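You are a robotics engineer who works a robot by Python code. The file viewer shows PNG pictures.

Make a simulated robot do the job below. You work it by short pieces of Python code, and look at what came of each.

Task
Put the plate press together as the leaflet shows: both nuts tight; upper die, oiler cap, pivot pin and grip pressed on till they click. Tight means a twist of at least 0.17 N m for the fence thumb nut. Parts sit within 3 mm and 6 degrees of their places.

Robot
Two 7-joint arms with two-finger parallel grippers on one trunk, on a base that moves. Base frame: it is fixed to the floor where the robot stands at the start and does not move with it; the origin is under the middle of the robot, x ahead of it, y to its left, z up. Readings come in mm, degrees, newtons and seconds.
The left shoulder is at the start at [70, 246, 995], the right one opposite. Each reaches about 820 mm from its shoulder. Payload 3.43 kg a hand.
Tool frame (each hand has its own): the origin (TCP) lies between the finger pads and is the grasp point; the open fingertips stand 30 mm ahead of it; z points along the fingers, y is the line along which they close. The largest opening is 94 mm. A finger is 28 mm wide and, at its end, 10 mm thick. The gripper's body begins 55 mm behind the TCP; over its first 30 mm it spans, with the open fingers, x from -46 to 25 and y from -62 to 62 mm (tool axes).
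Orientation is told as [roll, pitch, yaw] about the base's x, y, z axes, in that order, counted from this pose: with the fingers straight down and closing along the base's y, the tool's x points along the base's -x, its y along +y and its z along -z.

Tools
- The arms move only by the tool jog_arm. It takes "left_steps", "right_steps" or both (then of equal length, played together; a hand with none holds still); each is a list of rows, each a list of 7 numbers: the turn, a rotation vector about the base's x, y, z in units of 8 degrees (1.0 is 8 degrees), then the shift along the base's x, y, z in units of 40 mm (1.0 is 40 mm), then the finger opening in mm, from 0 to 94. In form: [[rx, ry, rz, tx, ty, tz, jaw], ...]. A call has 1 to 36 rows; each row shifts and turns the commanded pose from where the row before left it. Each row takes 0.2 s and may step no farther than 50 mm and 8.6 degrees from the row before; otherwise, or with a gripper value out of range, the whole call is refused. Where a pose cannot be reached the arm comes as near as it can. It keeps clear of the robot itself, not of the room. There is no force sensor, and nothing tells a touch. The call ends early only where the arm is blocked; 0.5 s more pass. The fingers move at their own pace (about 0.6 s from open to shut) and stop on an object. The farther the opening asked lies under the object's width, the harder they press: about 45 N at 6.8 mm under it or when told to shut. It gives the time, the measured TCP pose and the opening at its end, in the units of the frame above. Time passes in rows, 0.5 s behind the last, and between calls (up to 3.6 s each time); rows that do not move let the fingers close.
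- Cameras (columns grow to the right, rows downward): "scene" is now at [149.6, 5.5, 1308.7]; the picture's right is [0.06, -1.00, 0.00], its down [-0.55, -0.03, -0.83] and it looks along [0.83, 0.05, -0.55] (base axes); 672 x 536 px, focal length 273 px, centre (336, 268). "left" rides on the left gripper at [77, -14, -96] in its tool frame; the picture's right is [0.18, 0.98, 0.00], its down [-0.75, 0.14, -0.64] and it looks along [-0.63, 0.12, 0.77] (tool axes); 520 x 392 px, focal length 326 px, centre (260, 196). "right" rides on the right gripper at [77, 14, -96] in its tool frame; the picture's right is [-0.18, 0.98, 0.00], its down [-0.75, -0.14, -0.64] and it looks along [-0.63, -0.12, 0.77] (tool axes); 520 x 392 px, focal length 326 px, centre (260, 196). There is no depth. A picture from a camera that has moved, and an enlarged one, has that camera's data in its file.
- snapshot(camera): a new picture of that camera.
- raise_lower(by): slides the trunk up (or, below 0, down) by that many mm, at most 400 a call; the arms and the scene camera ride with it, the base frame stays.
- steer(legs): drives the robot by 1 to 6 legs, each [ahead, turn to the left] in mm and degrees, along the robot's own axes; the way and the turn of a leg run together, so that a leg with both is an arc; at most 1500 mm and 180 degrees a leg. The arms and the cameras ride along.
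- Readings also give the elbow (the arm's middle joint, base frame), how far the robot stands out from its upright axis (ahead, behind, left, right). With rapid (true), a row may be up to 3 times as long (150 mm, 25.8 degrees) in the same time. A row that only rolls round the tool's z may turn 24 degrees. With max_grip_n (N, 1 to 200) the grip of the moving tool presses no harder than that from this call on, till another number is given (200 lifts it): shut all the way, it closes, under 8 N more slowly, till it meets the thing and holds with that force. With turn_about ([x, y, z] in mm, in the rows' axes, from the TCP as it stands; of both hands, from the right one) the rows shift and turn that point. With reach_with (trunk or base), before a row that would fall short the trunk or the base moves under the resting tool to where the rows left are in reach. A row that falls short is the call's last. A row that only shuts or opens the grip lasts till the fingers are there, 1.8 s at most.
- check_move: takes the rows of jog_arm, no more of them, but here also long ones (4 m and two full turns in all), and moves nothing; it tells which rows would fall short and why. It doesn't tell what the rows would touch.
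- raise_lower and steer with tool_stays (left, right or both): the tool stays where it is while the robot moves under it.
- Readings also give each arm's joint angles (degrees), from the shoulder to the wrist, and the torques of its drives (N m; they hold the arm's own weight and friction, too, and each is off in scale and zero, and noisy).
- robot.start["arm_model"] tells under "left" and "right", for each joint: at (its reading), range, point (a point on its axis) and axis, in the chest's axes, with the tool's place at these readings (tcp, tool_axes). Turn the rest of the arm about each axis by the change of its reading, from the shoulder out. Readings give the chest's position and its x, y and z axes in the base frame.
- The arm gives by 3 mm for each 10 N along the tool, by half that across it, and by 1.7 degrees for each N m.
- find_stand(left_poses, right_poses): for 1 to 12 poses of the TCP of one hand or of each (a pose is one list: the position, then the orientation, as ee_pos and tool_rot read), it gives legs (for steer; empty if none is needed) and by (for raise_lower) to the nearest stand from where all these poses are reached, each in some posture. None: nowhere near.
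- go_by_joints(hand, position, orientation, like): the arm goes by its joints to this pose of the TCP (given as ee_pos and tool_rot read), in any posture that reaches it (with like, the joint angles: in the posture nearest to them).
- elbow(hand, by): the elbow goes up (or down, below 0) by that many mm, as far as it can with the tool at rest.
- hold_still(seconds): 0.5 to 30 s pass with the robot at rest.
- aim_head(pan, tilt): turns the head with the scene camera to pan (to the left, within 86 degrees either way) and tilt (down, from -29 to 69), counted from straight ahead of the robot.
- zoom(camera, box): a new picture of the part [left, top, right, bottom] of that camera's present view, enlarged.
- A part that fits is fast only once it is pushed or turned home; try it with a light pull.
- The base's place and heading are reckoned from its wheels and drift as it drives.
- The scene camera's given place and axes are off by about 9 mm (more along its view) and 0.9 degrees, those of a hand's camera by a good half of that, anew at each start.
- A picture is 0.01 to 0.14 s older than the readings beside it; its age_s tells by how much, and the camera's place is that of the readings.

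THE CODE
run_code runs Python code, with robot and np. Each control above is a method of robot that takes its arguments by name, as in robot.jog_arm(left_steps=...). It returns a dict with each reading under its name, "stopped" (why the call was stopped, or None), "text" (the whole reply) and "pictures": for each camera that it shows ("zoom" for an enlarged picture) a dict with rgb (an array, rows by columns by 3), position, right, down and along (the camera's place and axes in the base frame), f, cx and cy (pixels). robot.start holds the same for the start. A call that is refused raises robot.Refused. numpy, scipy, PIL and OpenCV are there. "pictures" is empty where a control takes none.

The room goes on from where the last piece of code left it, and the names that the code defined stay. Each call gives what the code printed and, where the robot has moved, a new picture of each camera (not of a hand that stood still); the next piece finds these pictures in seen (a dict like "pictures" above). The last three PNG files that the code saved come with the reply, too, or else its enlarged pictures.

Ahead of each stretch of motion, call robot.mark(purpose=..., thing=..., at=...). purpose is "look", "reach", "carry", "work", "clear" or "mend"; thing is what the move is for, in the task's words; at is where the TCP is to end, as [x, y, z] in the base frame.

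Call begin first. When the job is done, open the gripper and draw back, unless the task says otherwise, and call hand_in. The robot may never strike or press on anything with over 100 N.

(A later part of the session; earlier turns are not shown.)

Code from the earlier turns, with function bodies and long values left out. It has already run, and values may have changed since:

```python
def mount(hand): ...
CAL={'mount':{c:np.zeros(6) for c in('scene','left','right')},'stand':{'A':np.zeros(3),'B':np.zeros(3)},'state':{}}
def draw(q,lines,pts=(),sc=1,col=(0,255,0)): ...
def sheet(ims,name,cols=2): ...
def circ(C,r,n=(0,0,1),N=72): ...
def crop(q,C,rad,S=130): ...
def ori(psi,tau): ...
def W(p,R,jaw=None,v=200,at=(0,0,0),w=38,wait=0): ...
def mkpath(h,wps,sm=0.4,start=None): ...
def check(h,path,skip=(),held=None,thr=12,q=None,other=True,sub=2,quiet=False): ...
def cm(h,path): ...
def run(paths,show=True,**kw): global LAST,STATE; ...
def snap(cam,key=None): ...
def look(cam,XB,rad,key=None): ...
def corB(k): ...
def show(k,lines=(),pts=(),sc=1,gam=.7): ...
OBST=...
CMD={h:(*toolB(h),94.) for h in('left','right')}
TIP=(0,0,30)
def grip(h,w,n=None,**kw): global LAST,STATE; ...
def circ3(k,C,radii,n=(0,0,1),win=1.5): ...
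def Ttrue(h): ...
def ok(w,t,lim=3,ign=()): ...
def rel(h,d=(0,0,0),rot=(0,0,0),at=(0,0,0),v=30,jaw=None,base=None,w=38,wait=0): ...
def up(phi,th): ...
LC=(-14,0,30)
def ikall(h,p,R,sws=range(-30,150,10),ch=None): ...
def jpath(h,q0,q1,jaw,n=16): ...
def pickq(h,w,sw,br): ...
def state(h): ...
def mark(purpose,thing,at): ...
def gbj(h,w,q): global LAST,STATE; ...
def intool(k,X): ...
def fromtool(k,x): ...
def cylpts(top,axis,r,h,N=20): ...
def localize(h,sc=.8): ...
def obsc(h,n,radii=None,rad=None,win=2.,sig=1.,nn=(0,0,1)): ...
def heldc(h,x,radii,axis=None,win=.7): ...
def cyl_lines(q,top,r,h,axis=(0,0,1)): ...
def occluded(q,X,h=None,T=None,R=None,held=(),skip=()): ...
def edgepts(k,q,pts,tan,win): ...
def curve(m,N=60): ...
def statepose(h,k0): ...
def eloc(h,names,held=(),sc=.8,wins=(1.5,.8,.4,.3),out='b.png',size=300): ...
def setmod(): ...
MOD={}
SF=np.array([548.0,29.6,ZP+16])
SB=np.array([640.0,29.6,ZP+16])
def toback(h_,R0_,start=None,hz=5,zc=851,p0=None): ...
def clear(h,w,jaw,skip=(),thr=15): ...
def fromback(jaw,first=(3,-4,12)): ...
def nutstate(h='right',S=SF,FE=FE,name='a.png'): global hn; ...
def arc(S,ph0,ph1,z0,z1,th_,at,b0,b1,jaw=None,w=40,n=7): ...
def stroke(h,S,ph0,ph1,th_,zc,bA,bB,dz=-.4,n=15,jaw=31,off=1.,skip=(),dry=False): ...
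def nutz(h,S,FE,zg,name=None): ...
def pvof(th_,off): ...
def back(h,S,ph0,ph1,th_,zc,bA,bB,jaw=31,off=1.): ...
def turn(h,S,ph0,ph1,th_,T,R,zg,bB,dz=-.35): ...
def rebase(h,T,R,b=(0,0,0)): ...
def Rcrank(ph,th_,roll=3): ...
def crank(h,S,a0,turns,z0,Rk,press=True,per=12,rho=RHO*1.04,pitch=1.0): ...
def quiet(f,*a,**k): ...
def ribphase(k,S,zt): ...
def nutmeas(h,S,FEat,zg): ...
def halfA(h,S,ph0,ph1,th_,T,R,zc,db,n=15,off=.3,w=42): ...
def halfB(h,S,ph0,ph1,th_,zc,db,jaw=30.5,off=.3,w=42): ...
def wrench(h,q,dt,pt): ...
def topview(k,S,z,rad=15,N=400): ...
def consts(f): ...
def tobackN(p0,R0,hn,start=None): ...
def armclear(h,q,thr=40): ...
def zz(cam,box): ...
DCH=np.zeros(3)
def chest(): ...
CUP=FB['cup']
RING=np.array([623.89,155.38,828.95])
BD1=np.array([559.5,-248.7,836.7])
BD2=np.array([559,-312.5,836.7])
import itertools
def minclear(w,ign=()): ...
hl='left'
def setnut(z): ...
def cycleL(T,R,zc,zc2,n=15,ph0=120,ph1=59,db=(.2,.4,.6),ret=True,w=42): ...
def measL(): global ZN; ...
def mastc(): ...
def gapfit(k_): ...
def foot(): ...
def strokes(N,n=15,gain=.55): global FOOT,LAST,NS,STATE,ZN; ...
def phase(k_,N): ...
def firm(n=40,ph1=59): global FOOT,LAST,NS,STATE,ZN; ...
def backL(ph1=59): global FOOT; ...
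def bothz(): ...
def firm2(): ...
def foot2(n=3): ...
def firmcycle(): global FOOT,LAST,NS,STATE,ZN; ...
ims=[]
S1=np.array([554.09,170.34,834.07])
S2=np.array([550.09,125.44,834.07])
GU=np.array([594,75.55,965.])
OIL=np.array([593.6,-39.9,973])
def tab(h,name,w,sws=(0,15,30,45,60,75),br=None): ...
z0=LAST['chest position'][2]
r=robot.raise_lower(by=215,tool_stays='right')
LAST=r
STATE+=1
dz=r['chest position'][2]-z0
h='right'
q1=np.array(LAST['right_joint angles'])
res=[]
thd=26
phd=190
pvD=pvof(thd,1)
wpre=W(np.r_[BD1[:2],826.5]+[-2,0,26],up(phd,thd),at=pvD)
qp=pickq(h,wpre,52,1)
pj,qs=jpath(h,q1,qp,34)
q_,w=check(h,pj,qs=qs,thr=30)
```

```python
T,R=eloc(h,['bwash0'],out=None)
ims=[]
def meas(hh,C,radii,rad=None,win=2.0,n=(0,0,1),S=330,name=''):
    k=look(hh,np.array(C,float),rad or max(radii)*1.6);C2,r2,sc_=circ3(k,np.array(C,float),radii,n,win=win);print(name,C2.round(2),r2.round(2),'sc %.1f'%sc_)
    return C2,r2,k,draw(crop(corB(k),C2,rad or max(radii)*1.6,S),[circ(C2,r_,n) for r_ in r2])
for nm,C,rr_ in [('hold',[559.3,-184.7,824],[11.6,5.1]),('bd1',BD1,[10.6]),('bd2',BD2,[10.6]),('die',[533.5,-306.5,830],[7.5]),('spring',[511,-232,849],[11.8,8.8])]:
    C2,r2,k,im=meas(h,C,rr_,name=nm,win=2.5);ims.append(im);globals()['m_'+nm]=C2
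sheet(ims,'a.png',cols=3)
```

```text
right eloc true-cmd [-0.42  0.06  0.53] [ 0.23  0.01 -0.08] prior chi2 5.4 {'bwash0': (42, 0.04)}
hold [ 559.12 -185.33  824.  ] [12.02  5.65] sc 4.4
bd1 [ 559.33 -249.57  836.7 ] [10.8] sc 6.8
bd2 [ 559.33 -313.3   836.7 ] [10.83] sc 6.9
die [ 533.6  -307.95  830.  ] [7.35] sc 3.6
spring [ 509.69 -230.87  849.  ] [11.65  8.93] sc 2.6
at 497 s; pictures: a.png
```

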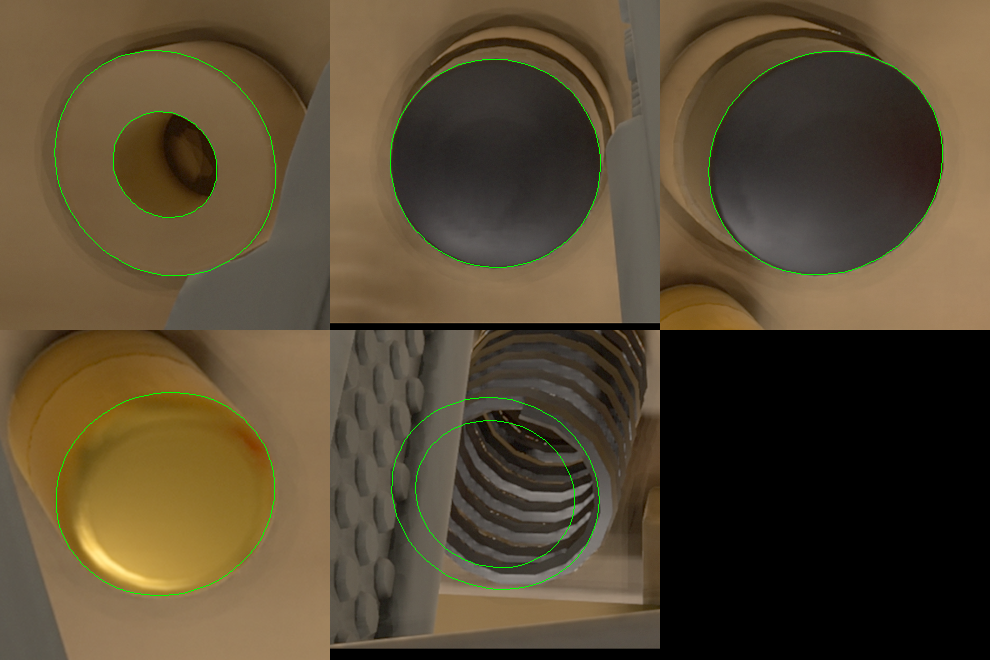

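```python
rebase(h,T,R)
g=W(np.r_[m_bd1[:2],827],up(phd,thd),30,at=pvD,v=55);pd=mkpath(h,[W(np.r_[m_bd1[:2],841],up(phd,thd),32,at=pvD,v=70),g]);q_,w=check(h,pd,skip=('bd1',))
mark('reach','black die',g['p'])
run({h:pd},show=False);grip(h,0,20)
axD=CMD[h][1].T@[0,0,1.];x0=CMD[h][1].T@(m_bd1-CMD[h][0])
x2,im=heldc(h,x0,[10.8],axis=axD,win=1.8);sheet([im],'a.png')
MOD['holdL0']=('c',m_hold.copy(),12.02);MOD['holdL1']=('c',m_hold.copy(),5.65);MOD['bd2']=('c',m_bd2.copy(),10.83)
T,R=eloc(h,['holdL0','holdL1','bd2','bwash0'],held=[(x2,axD,10.8,12.5)],out='b.png');print('die top by pose',R.T@(m_bd1-T),'corner',T+R@np.array(LC))
```

```text
right 5 rows; ik err 0.2 q [131.  74.   4. 114.  41.  27.  49.] elbow [ 281. -381. 1278.] | close: []
t 499.8 None
right cmd [ 557.8 -249.8  860.1] [ 10. -26.  -0.] err cam [ 1.5 -0.2 -1. ] ee [ 1.5 -0.4 -1.6] [ 0.2  0.1 -0.2] grip 20.9 q [130, 73, 4, 113, 42, 26, 49] elbow [ 285. -380. 1278.]
held [-9.3  -0.17 21.5 ] moved [-0.45 -0.17 -0.22] r [10.89] sc 4.2
right eloc true-cmd [ 0.35  0.38 -0.86] [ 0.19  0.08 -0.12] prior chi2 7.5 {'holdL0': (59, 0.05), 'holdL1': (59, 0.01), 'bd2': (59, 0.03), 'bwash0': (16, 0.02)}
die top by pose [-8.83  0.39 20.77] corner [ 558.65 -249.26  826.14]
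at 500 s; pictures: scene, right, a.png, b.png
```

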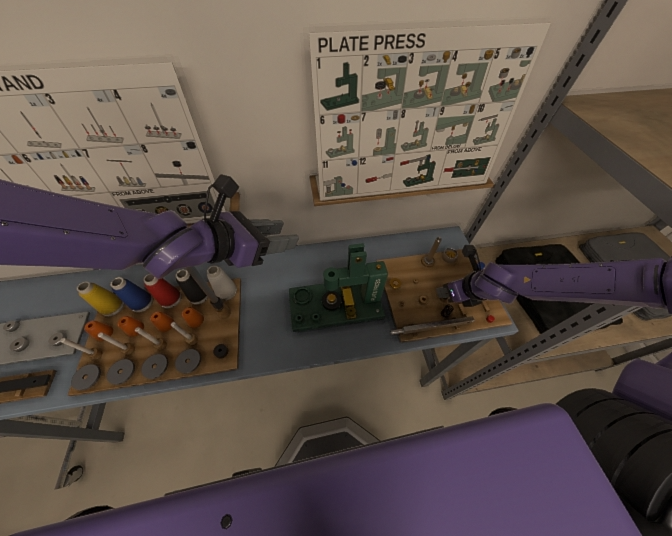

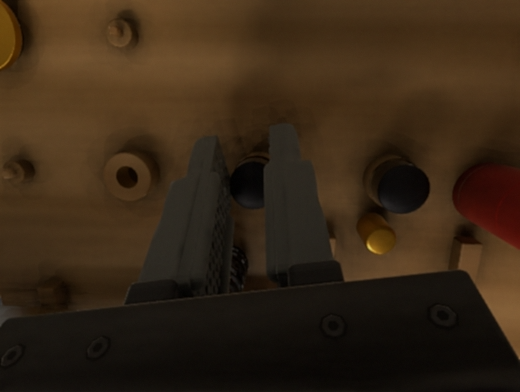

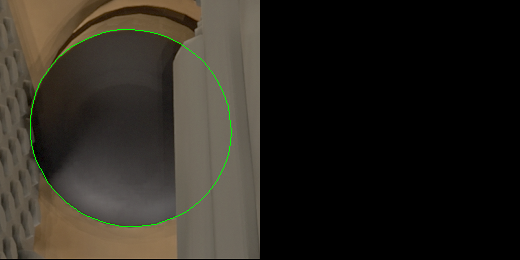

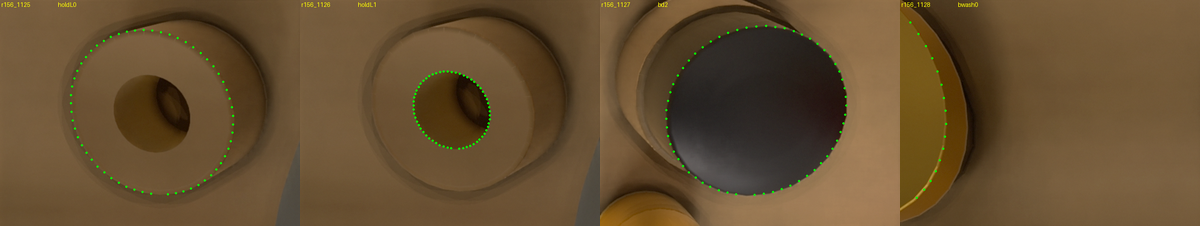

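```python
hD=np.array([-8.7,-.1,20.65]);heldD=np.vstack([cylpts(hD,axD,10.8,12.5),cylpts(hD-12.5*axD,axD,5,12)])
OBST.pop('bd1',None);OBST['bd1H']=('c',559.3,-249.5,12,812,824)
def todie(S_,p0,ph=182,hz=3.5,start=None):
    return mkpath(h,[W(p0+[0,0,20],CMD[h][1] if start is None else start[1],at=hD,v=55),W([548,-195,892],up(186,thd),at=hD,v=190),W([516,-70,896],up(176,thd),at=hD,v=220),W([512,30,893],up(174,thd),at=hD,v=220),W([S_[0]-14,S_[1]-35,884],up(ph-2,thd),at=hD,v=200),W(S_+[0,0,24.5+hz+8],up(ph,thd),at=hD,v=110),W(S_+[0,0,24.5+hz],up(ph,thd),at=hD,v=40)],start=start)
pb=todie(S1,CMD[h][0]+CMD[h][1]@hD);q3,w=check(h,pb,held=heldD,thr=30,skip=('bd1H','tray'));t=cm(h,pb)
if ok(w,t,lim=8,ign=('sock1',)):
    mark('carry','black die',pb[-1][0]);run({h:pb},show=False)
    T,R=eloc(h,['sock20','sock21','ring0','ring1','boss0','sock11'],held=[(hD,axD,10.9,12.5),(hD-12.5*axD,axD,5,12)],out='b.png')
    x3,im=heldc(h,hD,[10.8],axis=axD,win=1.5);print('die top',T+R@x3,'shank end',T+R@(x3-24.5*axD),'target',S1)
```

```text
right 17 rows; ik err 0.2 q [ 92.   8.  56. 103.  34.  74.  90.] elbow [ 480. -113. 1240.] | close: [((3.6, 17), ('held', 'sock1')), ((13.8, 12), ('cam', 'cheeks')), ((14.7, 1), ('held', 'bench')), ((15.6, 17), ('held', 'plate')), ((17.2, 1), ('fing', 'spring')), ((17.3, 17), ('tip', 'sock1')), ((20.8, 4), ('held', 'spring')), ((21.3, 6), ('elbow', 'shelf')), ((21.7, 14), ('held', 'sock2')), ((22.8, 17), ('tip', 'sock2')), ((23.0, 1), ('tip', 'spring')), ((24.6, 1), ('held', 'blk1')), ((24.6, 8), ('tip', 'column')), ((25.7, 1), ('fing', 'bd2')), ((28.2, 11), ('held', 'nutF')), ((28.4, 1), ('tip', 'bench')), ((29.4, 17), ('tip', 'plate')), ((29.5, 1), ('tip', 'bd2'))]
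every row is in reach
sock11 hidden
right eloc true-cmd [-0.35  0.91  0.47] [-0.01  0.11 -0.04] prior chi2 6.6 {'sock20': (59, 0.11), 'sock21': (58, 0.04), 'ring0': (37, 0.08), 'ring1': (39, 0.03), 'boss0': (40, 0.09)}
held [-8.65 -0.01 20.67] moved [0.05 0.09 0.02] r [10.79] sc 4.3
die top [553.76 171.16 862.54] shank end [553.71 171.16 838.04] target [554.09 170.34 834.07]
at 504 s; pictures: scene, right, b.png
```

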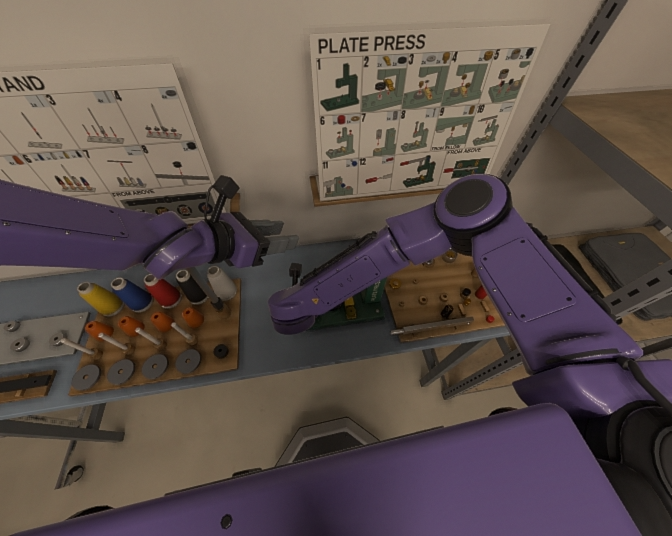

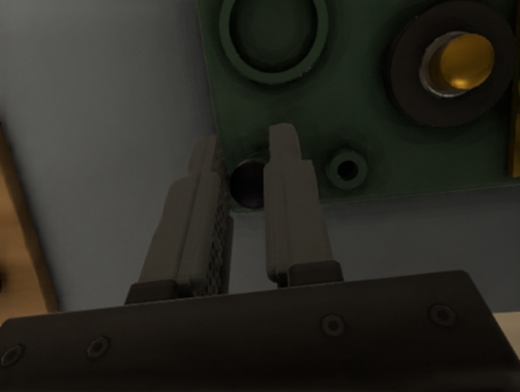

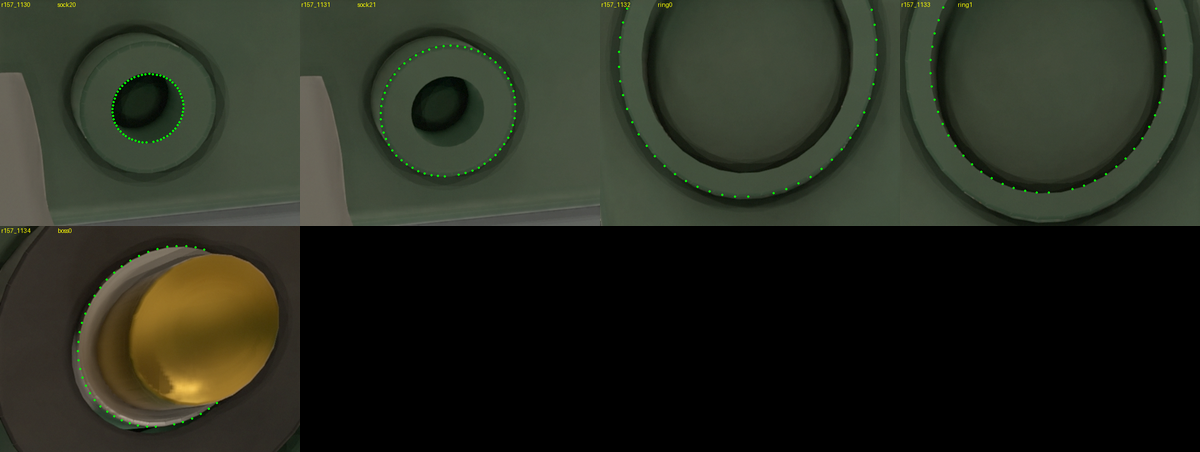

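```python
def where(names,x,radii,ax,held,win=1.2):
    T,R=quiet(eloc,h,names,held=held,out=None);x3,im=quiet(heldc,h,x,radii,axis=ax,win=win);return T,R,x3,im
HD=[(hD,axD,10.9,12.5),(hD-12.5*axD,axD,5,12)];FS1=['sock20','sock21','ring0','ring1','boss0']
e=S1-(T+R@(x3-24.5*axD))
run({h:mkpath(h,[rel(h,(e[0],e[1],e[2]+1.2),v=12)])},show=False)
T,R,x3,im=where(FS1,hD,[10.8],axD,HD);e=S1-(T+R@(x3-24.5*axD));print('err',e.round(2));tq0=np.array(LAST['right_joint torques'])
if np.hypot(*e[:2])<.7:
    run({h:mkpath(h,[rel(h,(e[0]*.7,e[1]*.7,-2),v=12),rel(h,(e[0]*.7,e[1]*.7,e[2]-11.9),v=18)],sm=.2)},show=False)
    T,R,x3,im=where(FS1,hD,[10.8],axD,HD);print('die top',(T+R@x3).round(2),'slip',(x3-hD).round(2),'true-cmd',(T-CMD[h][0]).round(2),np.array(LAST['right_joint torques'])-tq0);sheet([im],'a.png')
```

```text
err [ 0.28  0.46 -0.87]
die top [554.54 169.85 846.83] slip [0.06 0.08 0.03] true-cmd [-0.15  0.07  0.3 ] [-0.13 -0.08 -0.46  0.13 -0.09  0.01  0.02]
at 506 s; pictures: scene, right, a.png
```

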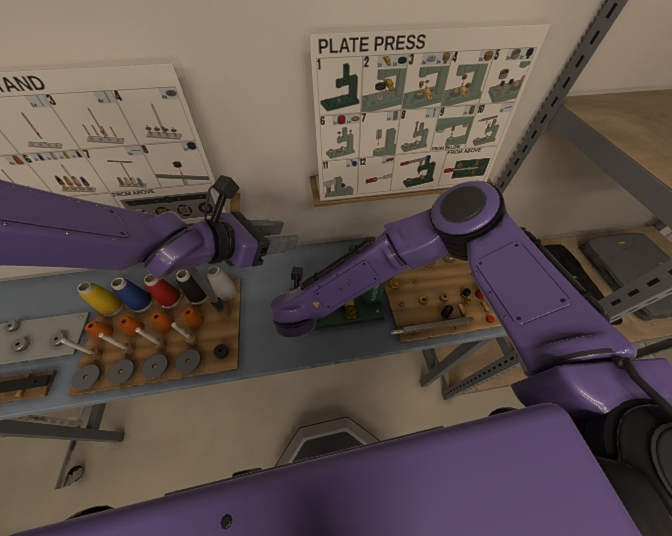

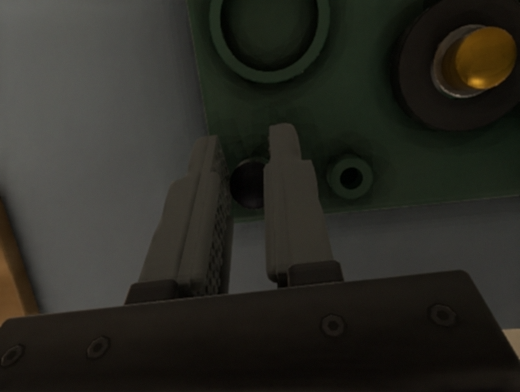

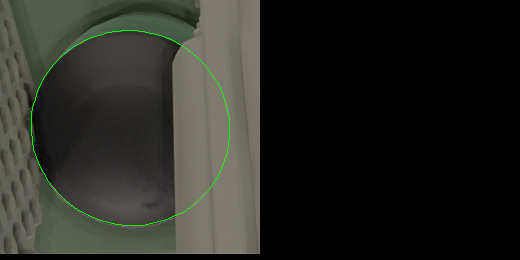

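```python
OBST['bd1P']=('c',554.1,170.35,10.8,834,846.8);OBST['die']=('c',533.6,-307.3,7.5,812,830);OBST['bd2']=('c',559.33,-313.3,10.8,812,836.7)
for ph in (145,155,165,175,185):
    g=W(np.r_[m_bd2[:2],827],up(ph,thd),at=pvD);print(ph,clear(h,g,29,skip=('bd2','tray'),thr=25));tab(h,'',g,sws=(30,45,60),br=1)
```

```text
145 [(-1.3, ('fing', 'grip')), (2.6, ('tip', 'grip')), (13.6, ('tip', 'die'))]
 30:127 51 -3 111 30 34 116 | 45:127 64 3 111 31 43 97 | 60:119 77 18 111 28 52 82
155 [(0.7, ('fing', 'grip')), (5.7, ('tip', 'grip')), (16.0, ('tip', 'die'))]
 30:129 53 -6 111 25 28 112 | 45:130 66 0 111 30 36 90 | 60:126 79 11 111 30 45 72
165 [(2.5, ('fing', 'grip')), (7.5, ('tip', 'grip')), (18.5, ('tip', 'die'))]
 30:131 55 -8 110 20 22 107 | 45:134 68 -4 110 32 30 80 | 60:134 81 2 110 34 39 61
175 [(2.8, ('fing', 'grip')), (7.8, ('tip', 'grip')), (17.0, ('tip', 'die'))]
 30:132 57 -10 109 18 16 102 | 45:137 70 -7 109 38 23 67 | 60:143 82 -6 109 42 33 46
185 [(1.8, ('fing', 'grip')), (6.8, ('tip', 'grip')), (14.5, ('tip', 'die'))]
 30:133 58 -12 107 17 8 96 | 45:139 71 -9 107 51 17 47 | 60:151 83 -13 107 54 28 27
at 506 s; pictures: none, as the robot has not moved
```

```python
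p,Rc,j=CMD[h];phd2=170
wps=[W(p,Rc,29,wait=.15),W(p+[0,0,20],Rc,29,v=70),W([535,120,872],up(178,thd),29,at=pvD,v=200),W([508,30,882],up(172,thd),29,at=pvD,v=230),W([514,-70,884],up(172,thd),29,at=pvD,v=230),W([552,-200,872],up(172,thd),28,at=pvD,v=230),W([559,-285,852],up(phd2,thd),28,at=pvD,v=170),W([559.3,-309,843],up(phd2,thd),28,at=pvD,v=70)]
pa=mkpath(h,wps);pa=[pa[0]]+[(x[0],x[1],max(28.,x[2])) for x in pa[1:]];q_,w=check(h,pa,thr=25);t=cm(h,pa)
if ok(w,t,lim=5,ign=('bd1P','sock1')):
    mark('clear','black die',p+[0,0,20]);run({h:pa[:4]},show=False) if False else None
    mark('reach','second black die',W(np.r_[m_bd2[:2],827],up(phd2,thd),at=pvD)['p']);run({h:pa},show=False)
    T,R=eloc(h,['holdL0','holdL1','bd2'],out='b.png')
    k=snap(h);q=corB(k);sheet([show(k,lines=cyl_lines(q,[553.07,-360.25,880.8],15,68.7),sc=2)],'a.png',cols=1)
```

```text
right 18 rows; ik err 0.2 q [152.  81. -13. 112.  40.  38.  53.] elbow [ 242. -392. 1268.] | close: [((1.4, 3), ('tip', 'bd1P')), ((4.0, 1), ('tip', 'sock1')), ((6.3, 18), ('tip', 'bd2')), ((7.1, 1), ('fing', 'bd1P')), ((7.6, 18), ('fing', 'grip')), ((11.1, 1), ('tip', 'sock2')), ((12.6, 18), ('tip', 'grip')), ((14.0, 1), ('tip', 'plate')), ((16.8, 7), ('cam', 'cheeks')), ((18.9, 1), ('fing', 'sock2')), ((19.0, 1), ('fing', 'sock1')), ((22.2, 11), ('elbow', 'shelf')), ((22.5, 17), ('tip', 'die')), ((22.7, 18), ('fing', 'bd2')), ((24.0, 18), ('fore', 'shelf'))]
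every row is in reach
right eloc true-cmd [-2.45  1.15 -0.98] [ 0.11 -0.17 -0.13] prior chi2 20.2 {'holdL0': (59, 0.06), 'holdL1': (59, 0.03), 'bd2': (35, 0.07)}
at 510 s; pictures: scene, right, b.png, a.png
```

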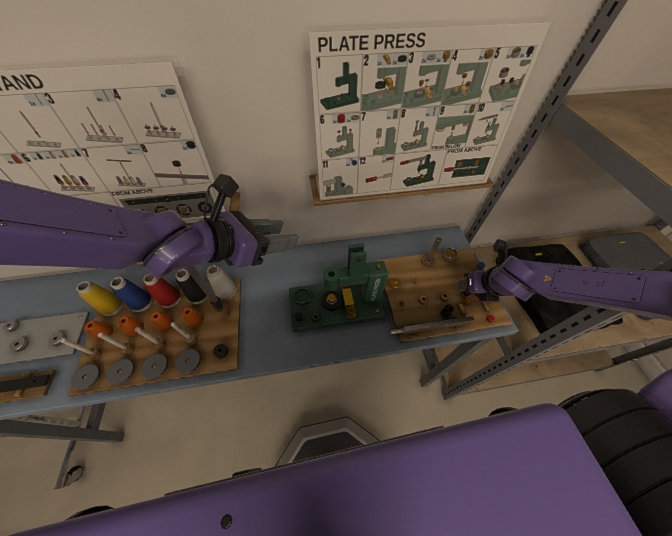

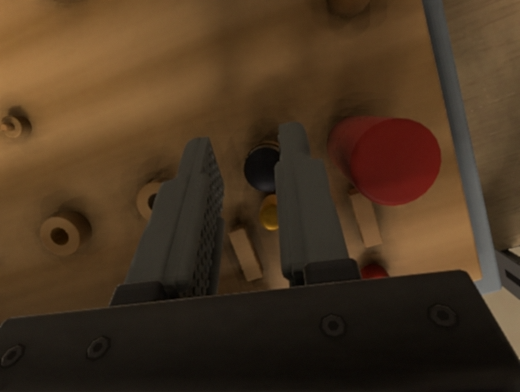

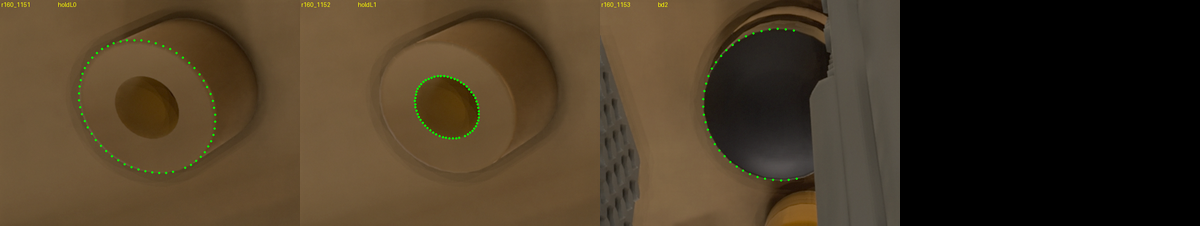

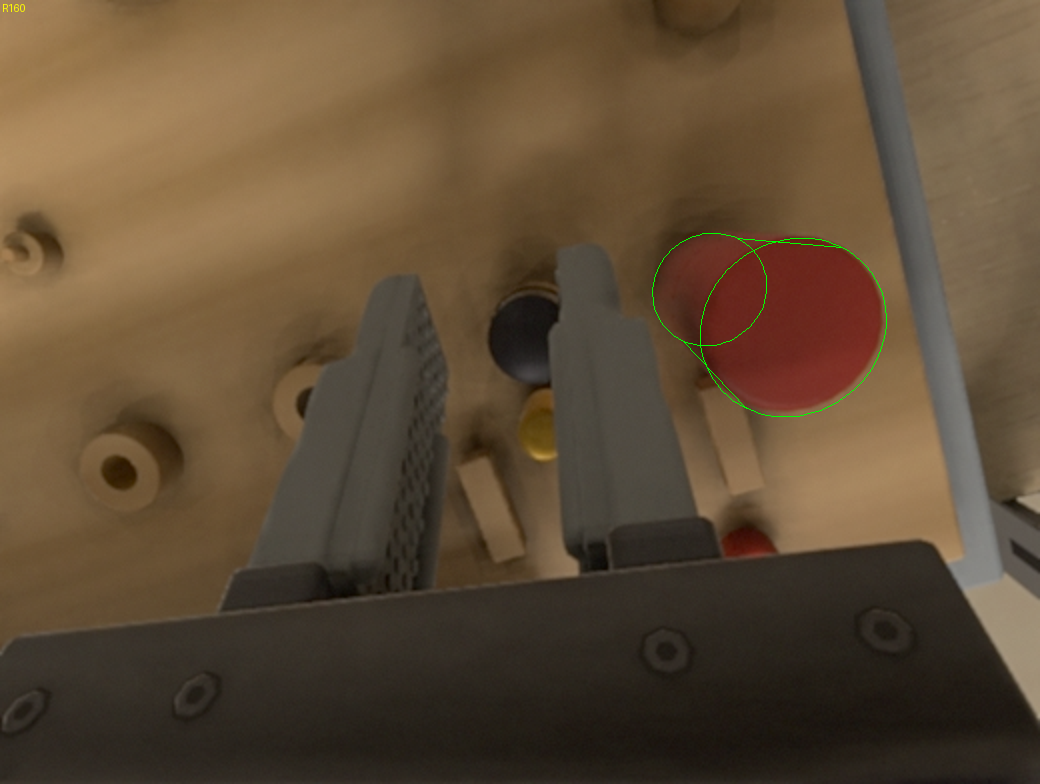

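```python
rebase(h,T,R)
tg=m_bd2[:2]+[0,.4]
pd=mkpath(h,[W(np.r_[tg,840.5],up(phd2,thd),28,at=pvD,v=25),W(np.r_[tg,827],up(phd2,thd),28,at=pvD,v=40)],sm=.2);q_,w=check(h,pd,skip=('bd2',))
run({h:pd},show=False);grip(h,0,20)
axD=CMD[h][1].T@[0,0,1.];x0=CMD[h][1].T@(m_bd2-CMD[h][0])
x2,im=heldc(h,x0,[10.8],axis=axD,win=1.8);sheet([im],'a.png')
def redepth(hh,x,rfit,rtrue):
    tm,Rm=mount(hh);c=tm+Rm@CAL['mount'][hh][:3];return c+(x-c)*rtrue/rfit
k=look(h,fromtool(snap(h),x2),14);C2,r2,sc_=circ3(k,fromtool(k,x2),[10.8],win=1.0);hD=redepth(h,intool(k,C2),r2[0],10.8);print(hD)
T,R=eloc(h,['holdL0','holdL1'],held=[(x2,axD,10.8,12.5)],out=None);print('die top by pose',R.T@(m_bd2-T),'corner',T+R@np.array(LC))
```

```text
right 4 rows; ik err 0.2 q [145.  85.  -5. 110.  39.  39.  50.] elbow [ 236. -394. 1245.] | close: [((3.7, 3), ('fing', 'grip')), ((8.7, 3), ('tip', 'grip'))]
t 512.5 None
right cmd [ 557.8 -312.6  860.1] [350. -26.   0.] err cam [ 2.3 -1.4  1.6] ee [ 3.1 -1.3  0.4] [ 0.3 -0.2 -0.3] grip 20.9 q [137, 82, 0, 109, 39, 35, 56] elbow [ 252. -389. 1263.]
held [-10.07   0.2   21.12] moved [-1.28 -0.19 -0.63] r [10.78] sc 4.3
[-10.22   0.18  21.32]
right eloc true-cmd [ 1.48 -0.74  0.72] [ 0.23 -0.13 -0.22] prior chi2 14.1 {'holdL0': (59, 0.07), 'holdL1': (59, 0.02)}
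die top by pose [-10.56   0.03  21.68] corner [ 559.9  -313.34  827.72]
at 513 s; pictures: scene, right, a.png
```

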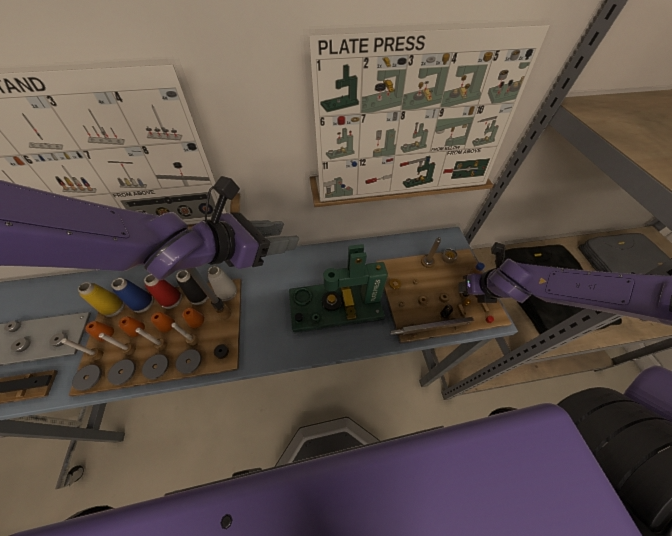

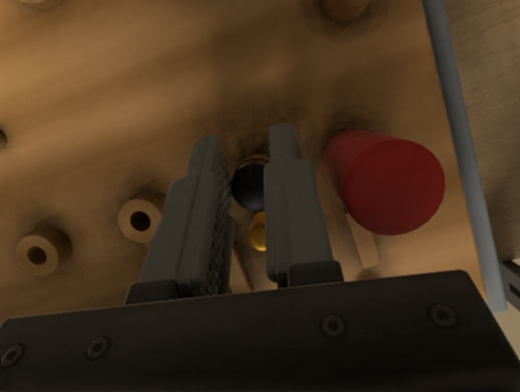

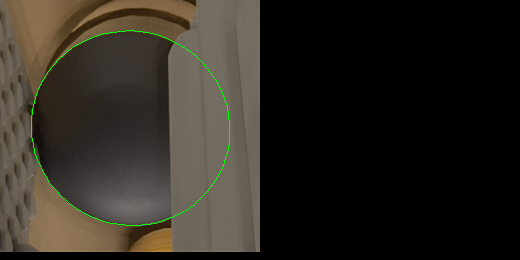

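```python
heldD=np.vstack([cylpts(hD,axD,10.8,12.5),cylpts(hD-12.5*axD,axD,5,12)]);HD=[(hD,axD,10.9,12.5),(hD-12.5*axD,axD,5,12)]
OBST.pop('bd2',None);OBST['bd2H']=('c',559.3,-313.3,12,812,824)
p0=CMD[h][0]+CMD[h][1]@hD
pb=mkpath(h,[W(p0+[0,.5,19],CMD[h][1],at=hD,v=55),W([558,-280,874],up(172,thd),at=hD,v=150),W([546,-195,890],up(176,thd),at=hD,v=210),W([514,-70,896],up(174,thd),at=hD,v=230),W([510,30,893],up(174,thd),at=hD,v=230),W([532,98,884],up(178,thd),at=hD,v=200),W(S2+[0,0,24.5+10],up(180,thd),at=hD,v=110),W(S2+[0,0,24.5+3],up(180,thd),at=hD,v=40)])
q3,w=check(h,pb,held=heldD,thr=22,skip=('bd2H','tray'));t=cm(h,pb)
if ok(w,t,lim=5,ign=('sock2',)):
    mark('carry','second black die',pb[-1][0]);run({h:pb},show=False)
    FS2=['ring0','ring1','boss0','nutF1','nutF0','guide1','guide0']
    T,R=eloc(h,FS2,held=HD,out='b.png')
    x3,im=heldc(h,hD,[10.8],axis=axD,win=1.5);print('die top',T+R@x3,'shank end',T+R@(x3-24.5*axD),'target',S2)
```

```text
right 17 rows; ik err 0.2 q [ 94.  15.  53. 109.  31.  73.  93.] elbow [ 476. -147. 1252.] | close: [((3.1, 17), ('held', 'sock2')), ((6.7, 2), ('held', 'die')), ((7.3, 1), ('fing', 'grip')), ((12.3, 1), ('tip', 'grip')), ((12.3, 13), ('cam', 'cheeks')), ((13.4, 1), ('held', 'bench')), ((14.7, 17), ('tip', 'bd1P')), ((15.1, 17), ('held', 'plate')), ((17.2, 1), ('tip', 'die')), ((18.1, 17), ('tip', 'sock2')), ((19.1, 1), ('fing', 'die')), ((21.9, 1), ('held', 'grip'))]
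every row is in reach
guide0 hidden
right eloc true-cmd [1.27 0.64 0.6 ] [ 0.    0.11 -0.06] prior chi2 8.2 {'ring0': (42, 0.04), 'ring1': (46, 0.06), 'boss0': (19, 0.12), 'nutF1': (51, 0.04), 'nutF0': (59, 0.02), 'guide1': (7, 0.04)}
held [-10.17   0.15  21.35] moved [ 0.05 -0.03  0.02] r [10.72] sc 4.2
die top [551.37 126.12 862.17] shank end [551.32 126.12 837.67] target [550.09 125.44 834.07]
at 516 s; pictures: scene, right, b.png
```

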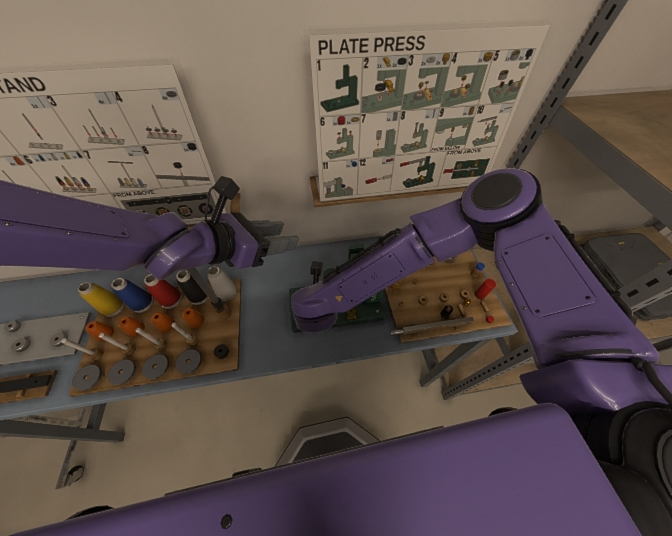

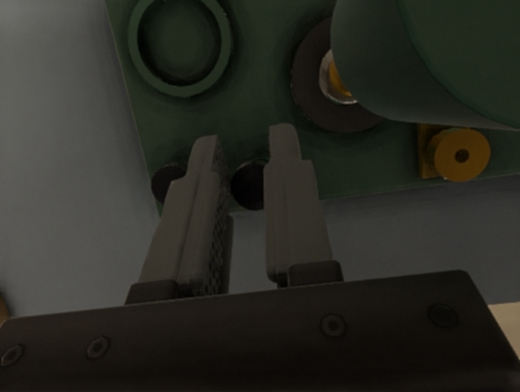

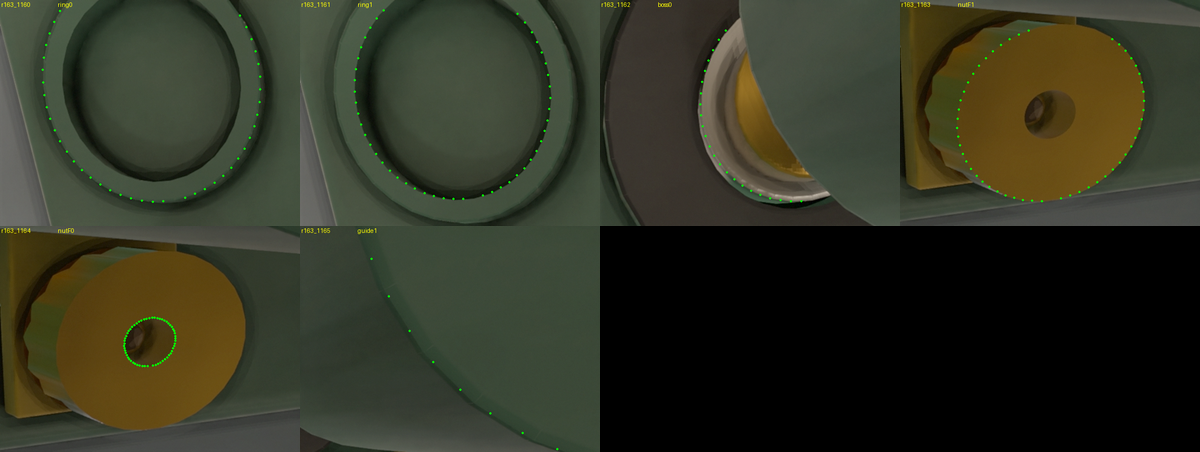

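```python
FS2=['ring0','ring1','boss0','nutF1','nutF0']
e=S2-(T+R@(x3-24.5*axD))
run({h:mkpath(h,[rel(h,(e[0]*.85,e[1]*.85,e[2]+1.3),v=12)])},show=False)
T,R,x3,im=where(FS2,hD,[10.8],axD,HD);e=S2-(T+R@(x3-24.5*axD));print('err',e.round(2));tq0=np.array(LAST['right_joint torques'])
if np.hypot(*e[:2])<.9:
    run({h:mkpath(h,[rel(h,(e[0]*.7,e[1]*.7,-2),v=12),rel(h,(e[0]*.7,e[1]*.7,e[2]-11.9),v=18)],sm=.2)},show=False)
    T,R,x3,im=where(FS2,hD,[10.8],axD,HD);print('die top',(T+R@x3).round(2),'slip',(x3-hD).round(2),'true-cmd',(T-CMD[h][0]).round(2),np.array(LAST['right_joint torques'])-tq0);sheet([im],'a.png')
```

```text
err [-1.2   1.12 -0.69]
at 517 s; pictures: scene, 1918_zoom.png, 1919_zoom.png, 1922_zoom.png
```

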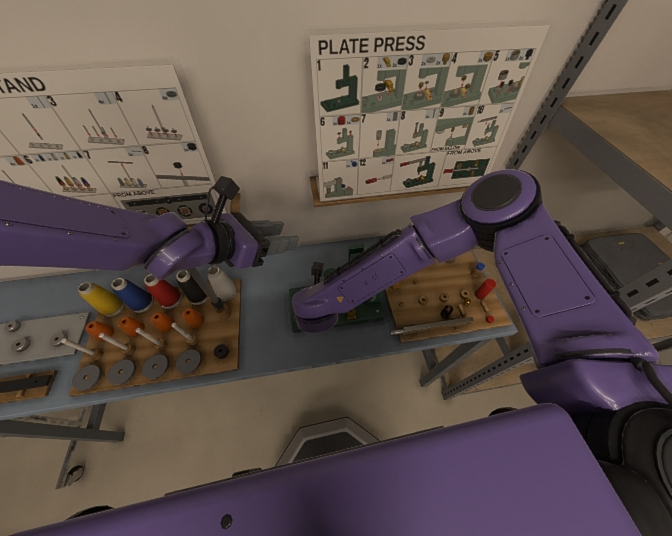

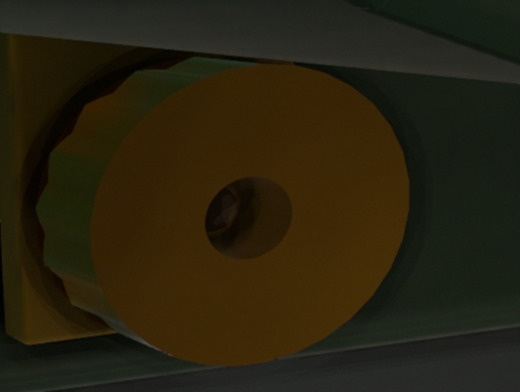

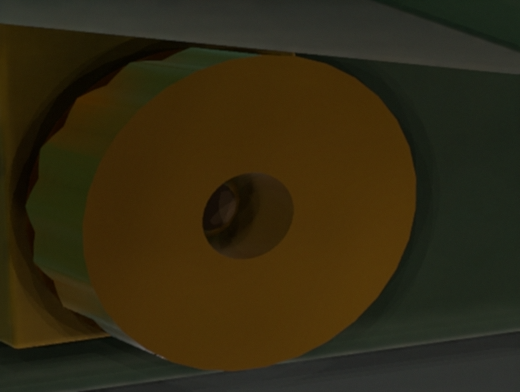

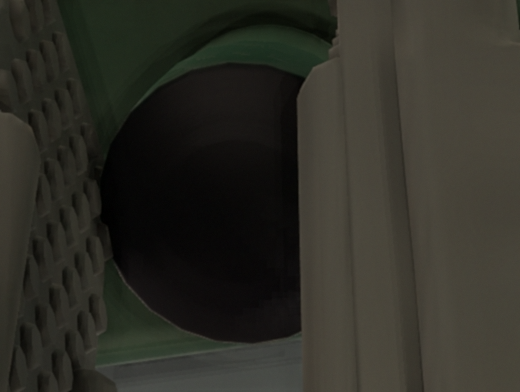

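```python
run({h:mkpath(h,[rel(h,(e[0]*.8,e[1]*.8,0),v=10)])},show=False)
T,R,x3,im=where(FS2,hD,[10.8],axD,HD);e=S2-(T+R@(x3-24.5*axD));print('err',e.round(2));tq0=np.array(LAST['right_joint torques'])
if np.hypot(*e[:2])<.9:
    run({h:mkpath(h,[rel(h,(e[0]*.6,e[1]*.6,-2),v=12),rel(h,(e[0]*.6,e[1]*.6,e[2]-11.9),v=18)],sm=.2)},show=False)
    T,R,x3,im=where(FS2,hD,[10.8],axD,HD);print('die top',(T+R@x3).round(2),'slip',(x3-hD).round(2),'true-cmd',(T-CMD[h][0]).round(2),np.array(LAST['right_joint torques'])-tq0)
sheet([im],'a.png')
```

```text
err [ 0.26 -0.34 -1.98]
die top [550.46 125.79 846.91] slip [ 0.07 -0.03  0.03] true-cmd [2.14 0.27 1.52] [-1.24 -0.22 -0.63 -0.42 -0.15 -0.2   0.01]
at 519 s; pictures: scene, right, a.png
```

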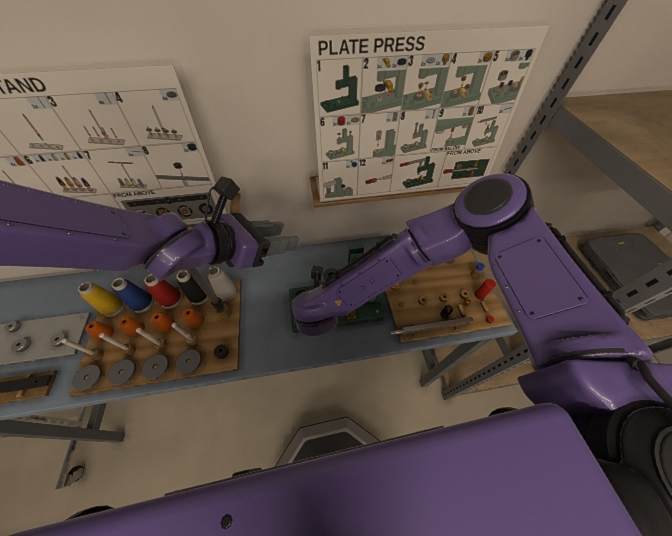

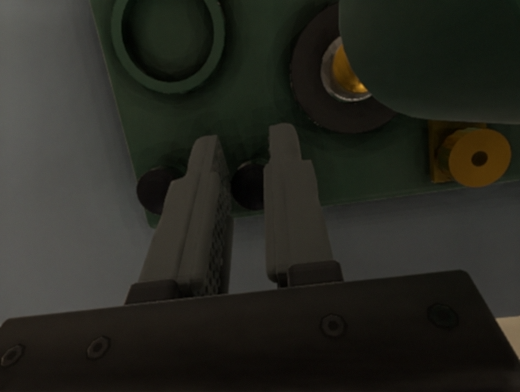

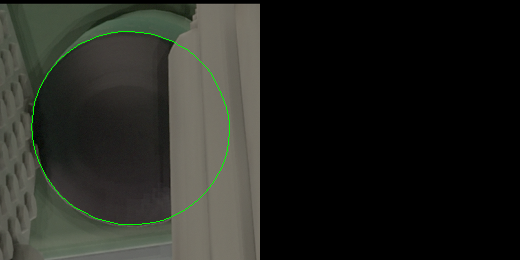

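```python
OBST['bd2P']=('c',550.1,125.45,10.8,834,846.8)
p,Rc,j=CMD[h];thc=25;phc=182;pvC=pvof(thc,4)
wps=[W(p+[.8,0,.6],Rc,29,wait=.15),W(p+[.8,0,21],Rc,29,v=70),W([520,70,876],up(176,thc),32,at=pvC,v=200),W([512,10,884],up(174,thc),36,at=pvC,v=230),W([520,-75,886],up(174,thc),42,at=pvC,v=230),W([580,-215,884],up(178,thc),52,at=pvC,v=240),W([650,-308,866],up(phc,thc),56,at=pvC,v=200),W([692,-321,845],up(phc,thc),56,at=pvC,v=100)]
pa=mkpath(h,wps);pa=[pa[0]]+[(x[0],x[1],max(29.,x[2])) for x in pa[1:]];q_,w=check(h,pa,thr=25);t=cm(h,pa)
if ok(w,t,lim=7,ign=('bd2P','sock2')):
    mark('reach','cup',W(np.r_[CUP[:2],822],up(phc,thc),at=pvC)['p']);run({h:pa},show=False);state(h)
    k=snap(h);q=corB(k);sheet([show(k,lines=cyl_lines(q,CUP,21,23.3),sc=2)],'a.png',cols=1)
```

```text
right 18 rows; ik err 0.2 q [108.  59.  27.  81.  96.  25.  11.] elbow [ 360. -341. 1276.] | close: [((2.1, 3), ('tip', 'bd2P')), ((4.9, 1), ('tip', 'sock2')), ((8.3, 1), ('fing', 'bd2P')), ((9.3, 1), ('tip', 'bd1P')), ((10.2, 1), ('fing', 'bd1P')), ((11.0, 1), ('tip', 'sock1')), ((12.4, 18), ('tip', 'cup')), ((12.7, 6), ('cam', 'cheeks')), ((14.2, 1), ('tip', 'plate')), ((14.6, 1), ('tip', 'dringP')), ((15.4, 16), ('fing', 'ram')), ((16.9, 15), ('tip', 'ram')), ((18.6, 18), ('body', 'ram')), ((19.0, 9), ('tip', 'column')), ((19.6, 1), ('fing', 'sock2')), ((19.7, 1), ('cam', 'guide')), ((21.0, 1), ('fing', 'sock1')), ((21.2, 14), ('elbow', 'shelf')), ((21.9, 1), ('tip', 'ldieP')), ((22.1, 9), ('fing', 'column')), ((22.3, 1), ('tip', 'boss')), ((23.5, 18), ('tip', 'ramring'))]
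every row is in reach
right cmd [ 688.  -321.1  878.1] [  2. -25.  -0.] err cam [ 2.  -1.3  2.1] ee [ 3.  -1.9  2.3] [ 0.3 -0.2 -0.1] grip 55.6 q [107, 60, 29, 81, 96, 26, 8] elbow [ 357. -342. 1272.]
at 524 s; pictures: scene, right, a.png
```

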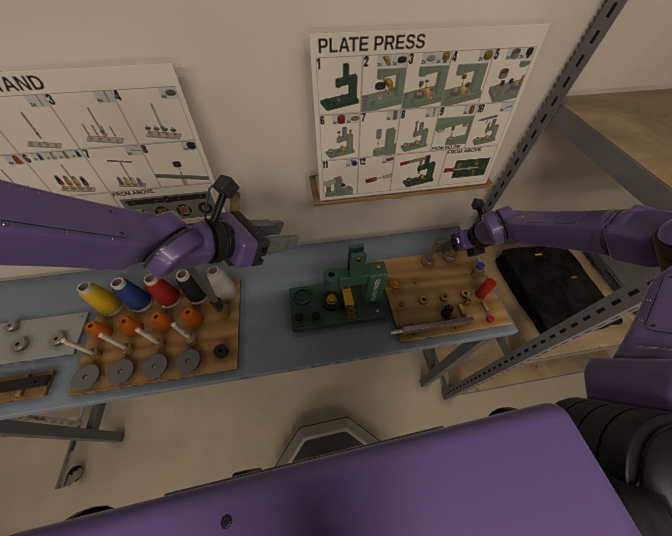

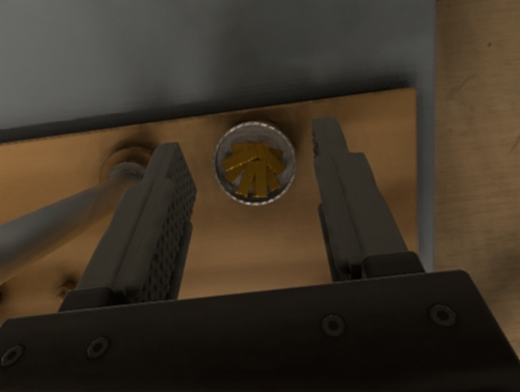

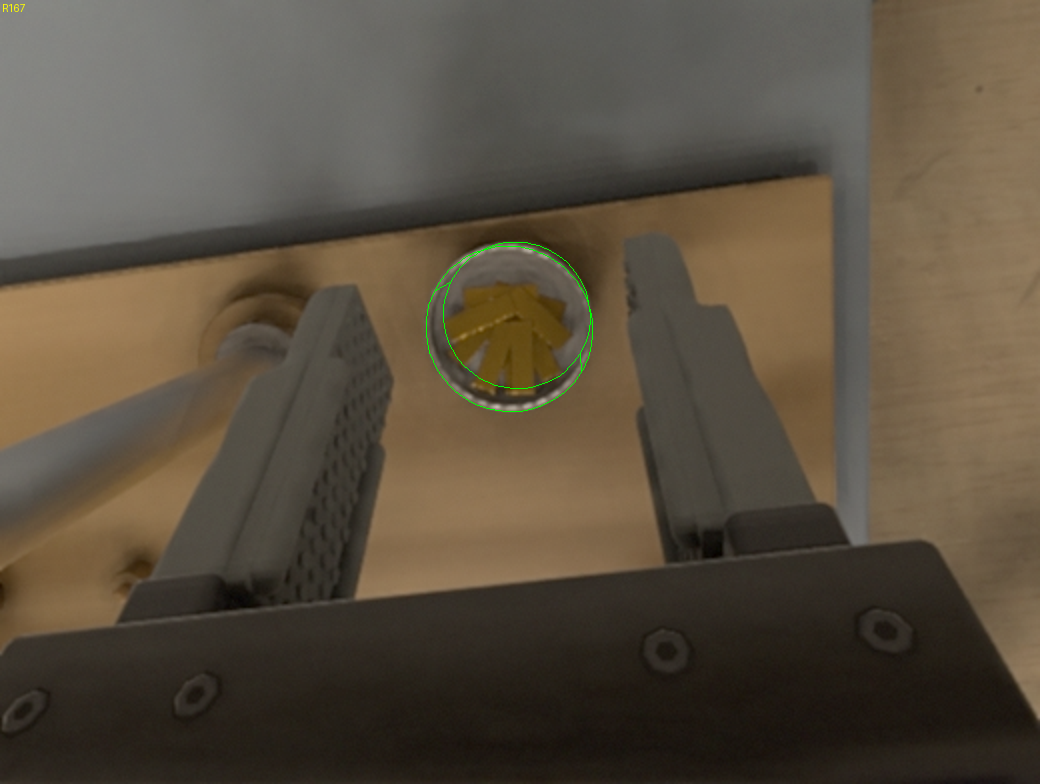

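```python
m_cup,r2,k,im=meas(h,CUP,[21,19.3],name='cup',win=2,S=520,rad=26)
T,R=Ttrue(h);print(T-CMD[h][0],R.T@(m_cup-T))
k=look(h,[690.3,-248.6,826],30)
sheet([im,show(k,lines=[circ([690.3,-248.6,826],21),circ([690.3,-248.6,826],11)])],'a.png')
```

```text
cup [ 697.35 -321.15  835.34] [20.41 20.41] sc 5.0
[ 2.03 -1.31  2.08] [-12.47  -0.86  43.7 ]
at 524 s; pictures: a.png
```

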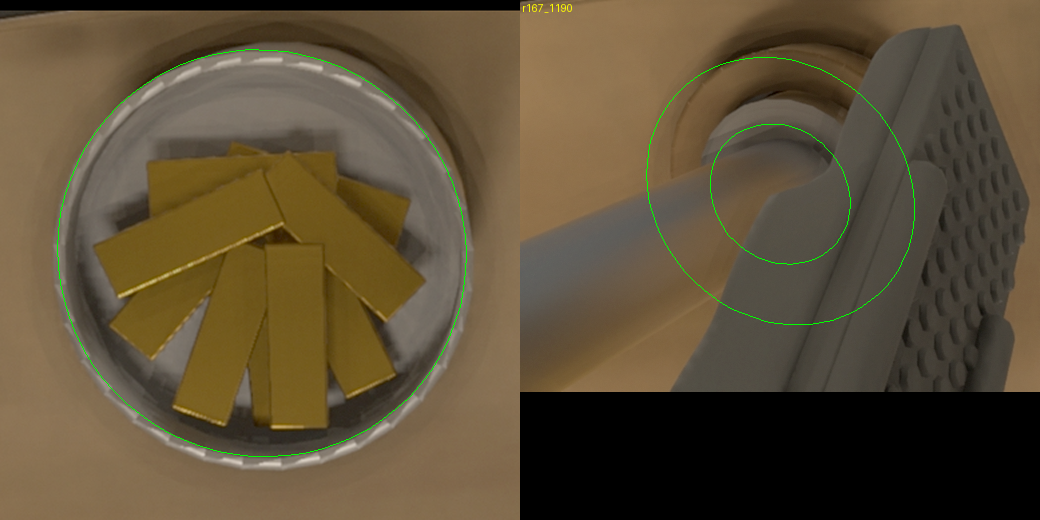

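```python
rebase(h,T,R);CUPm=np.array([696.6,-321.2,835.4])
g=W(np.r_[CUPm[:2],822],up(phc,thc),52,at=pvC,v=50);pd=mkpath(h,[W(np.r_[CUPm[:2],836],up(phc,thc),54,at=pvC,v=50),g],sm=.3);q_,w=check(h,pd,skip=('cup',))
run({h:pd},show=False);grip(h,0,18)
axC=CMD[h][1].T@[0,0,1.];x0=CMD[h][1].T@(CUPm-CMD[h][0])
k0=snap(h);k=look(h,fromtool(k0,x0),25);q=corB(k);C0=fromtool(k,x0);sheet([show(k,lines=cyl_lines(q,C0,20.9,23.3),sc=2)],'a.png',cols=1);print(x0)
```

```text
right 5 rows; ik err 0.2 q [102.  58.  31.  78.  98.  23.   9.] elbow [ 368. -335. 1257.] | close: [((9.9, 5), ('tip', 'tray'))]
t 526.1 None
right cmd [ 692.6 -321.3  855.1] [  2. -25.  -0.] err cam [-0.1  0.6 -1.6] ee [ 1.5 -0.3 -2.6] [ 0.2 -0.2 -0. ] grip 40.7 q [101, 58, 32, 77, 99, 23, 8] elbow [ 368. -333. 1253.]
[-4.71 -0.   19.55]
at 526 s; pictures: scene, right, a.png
```

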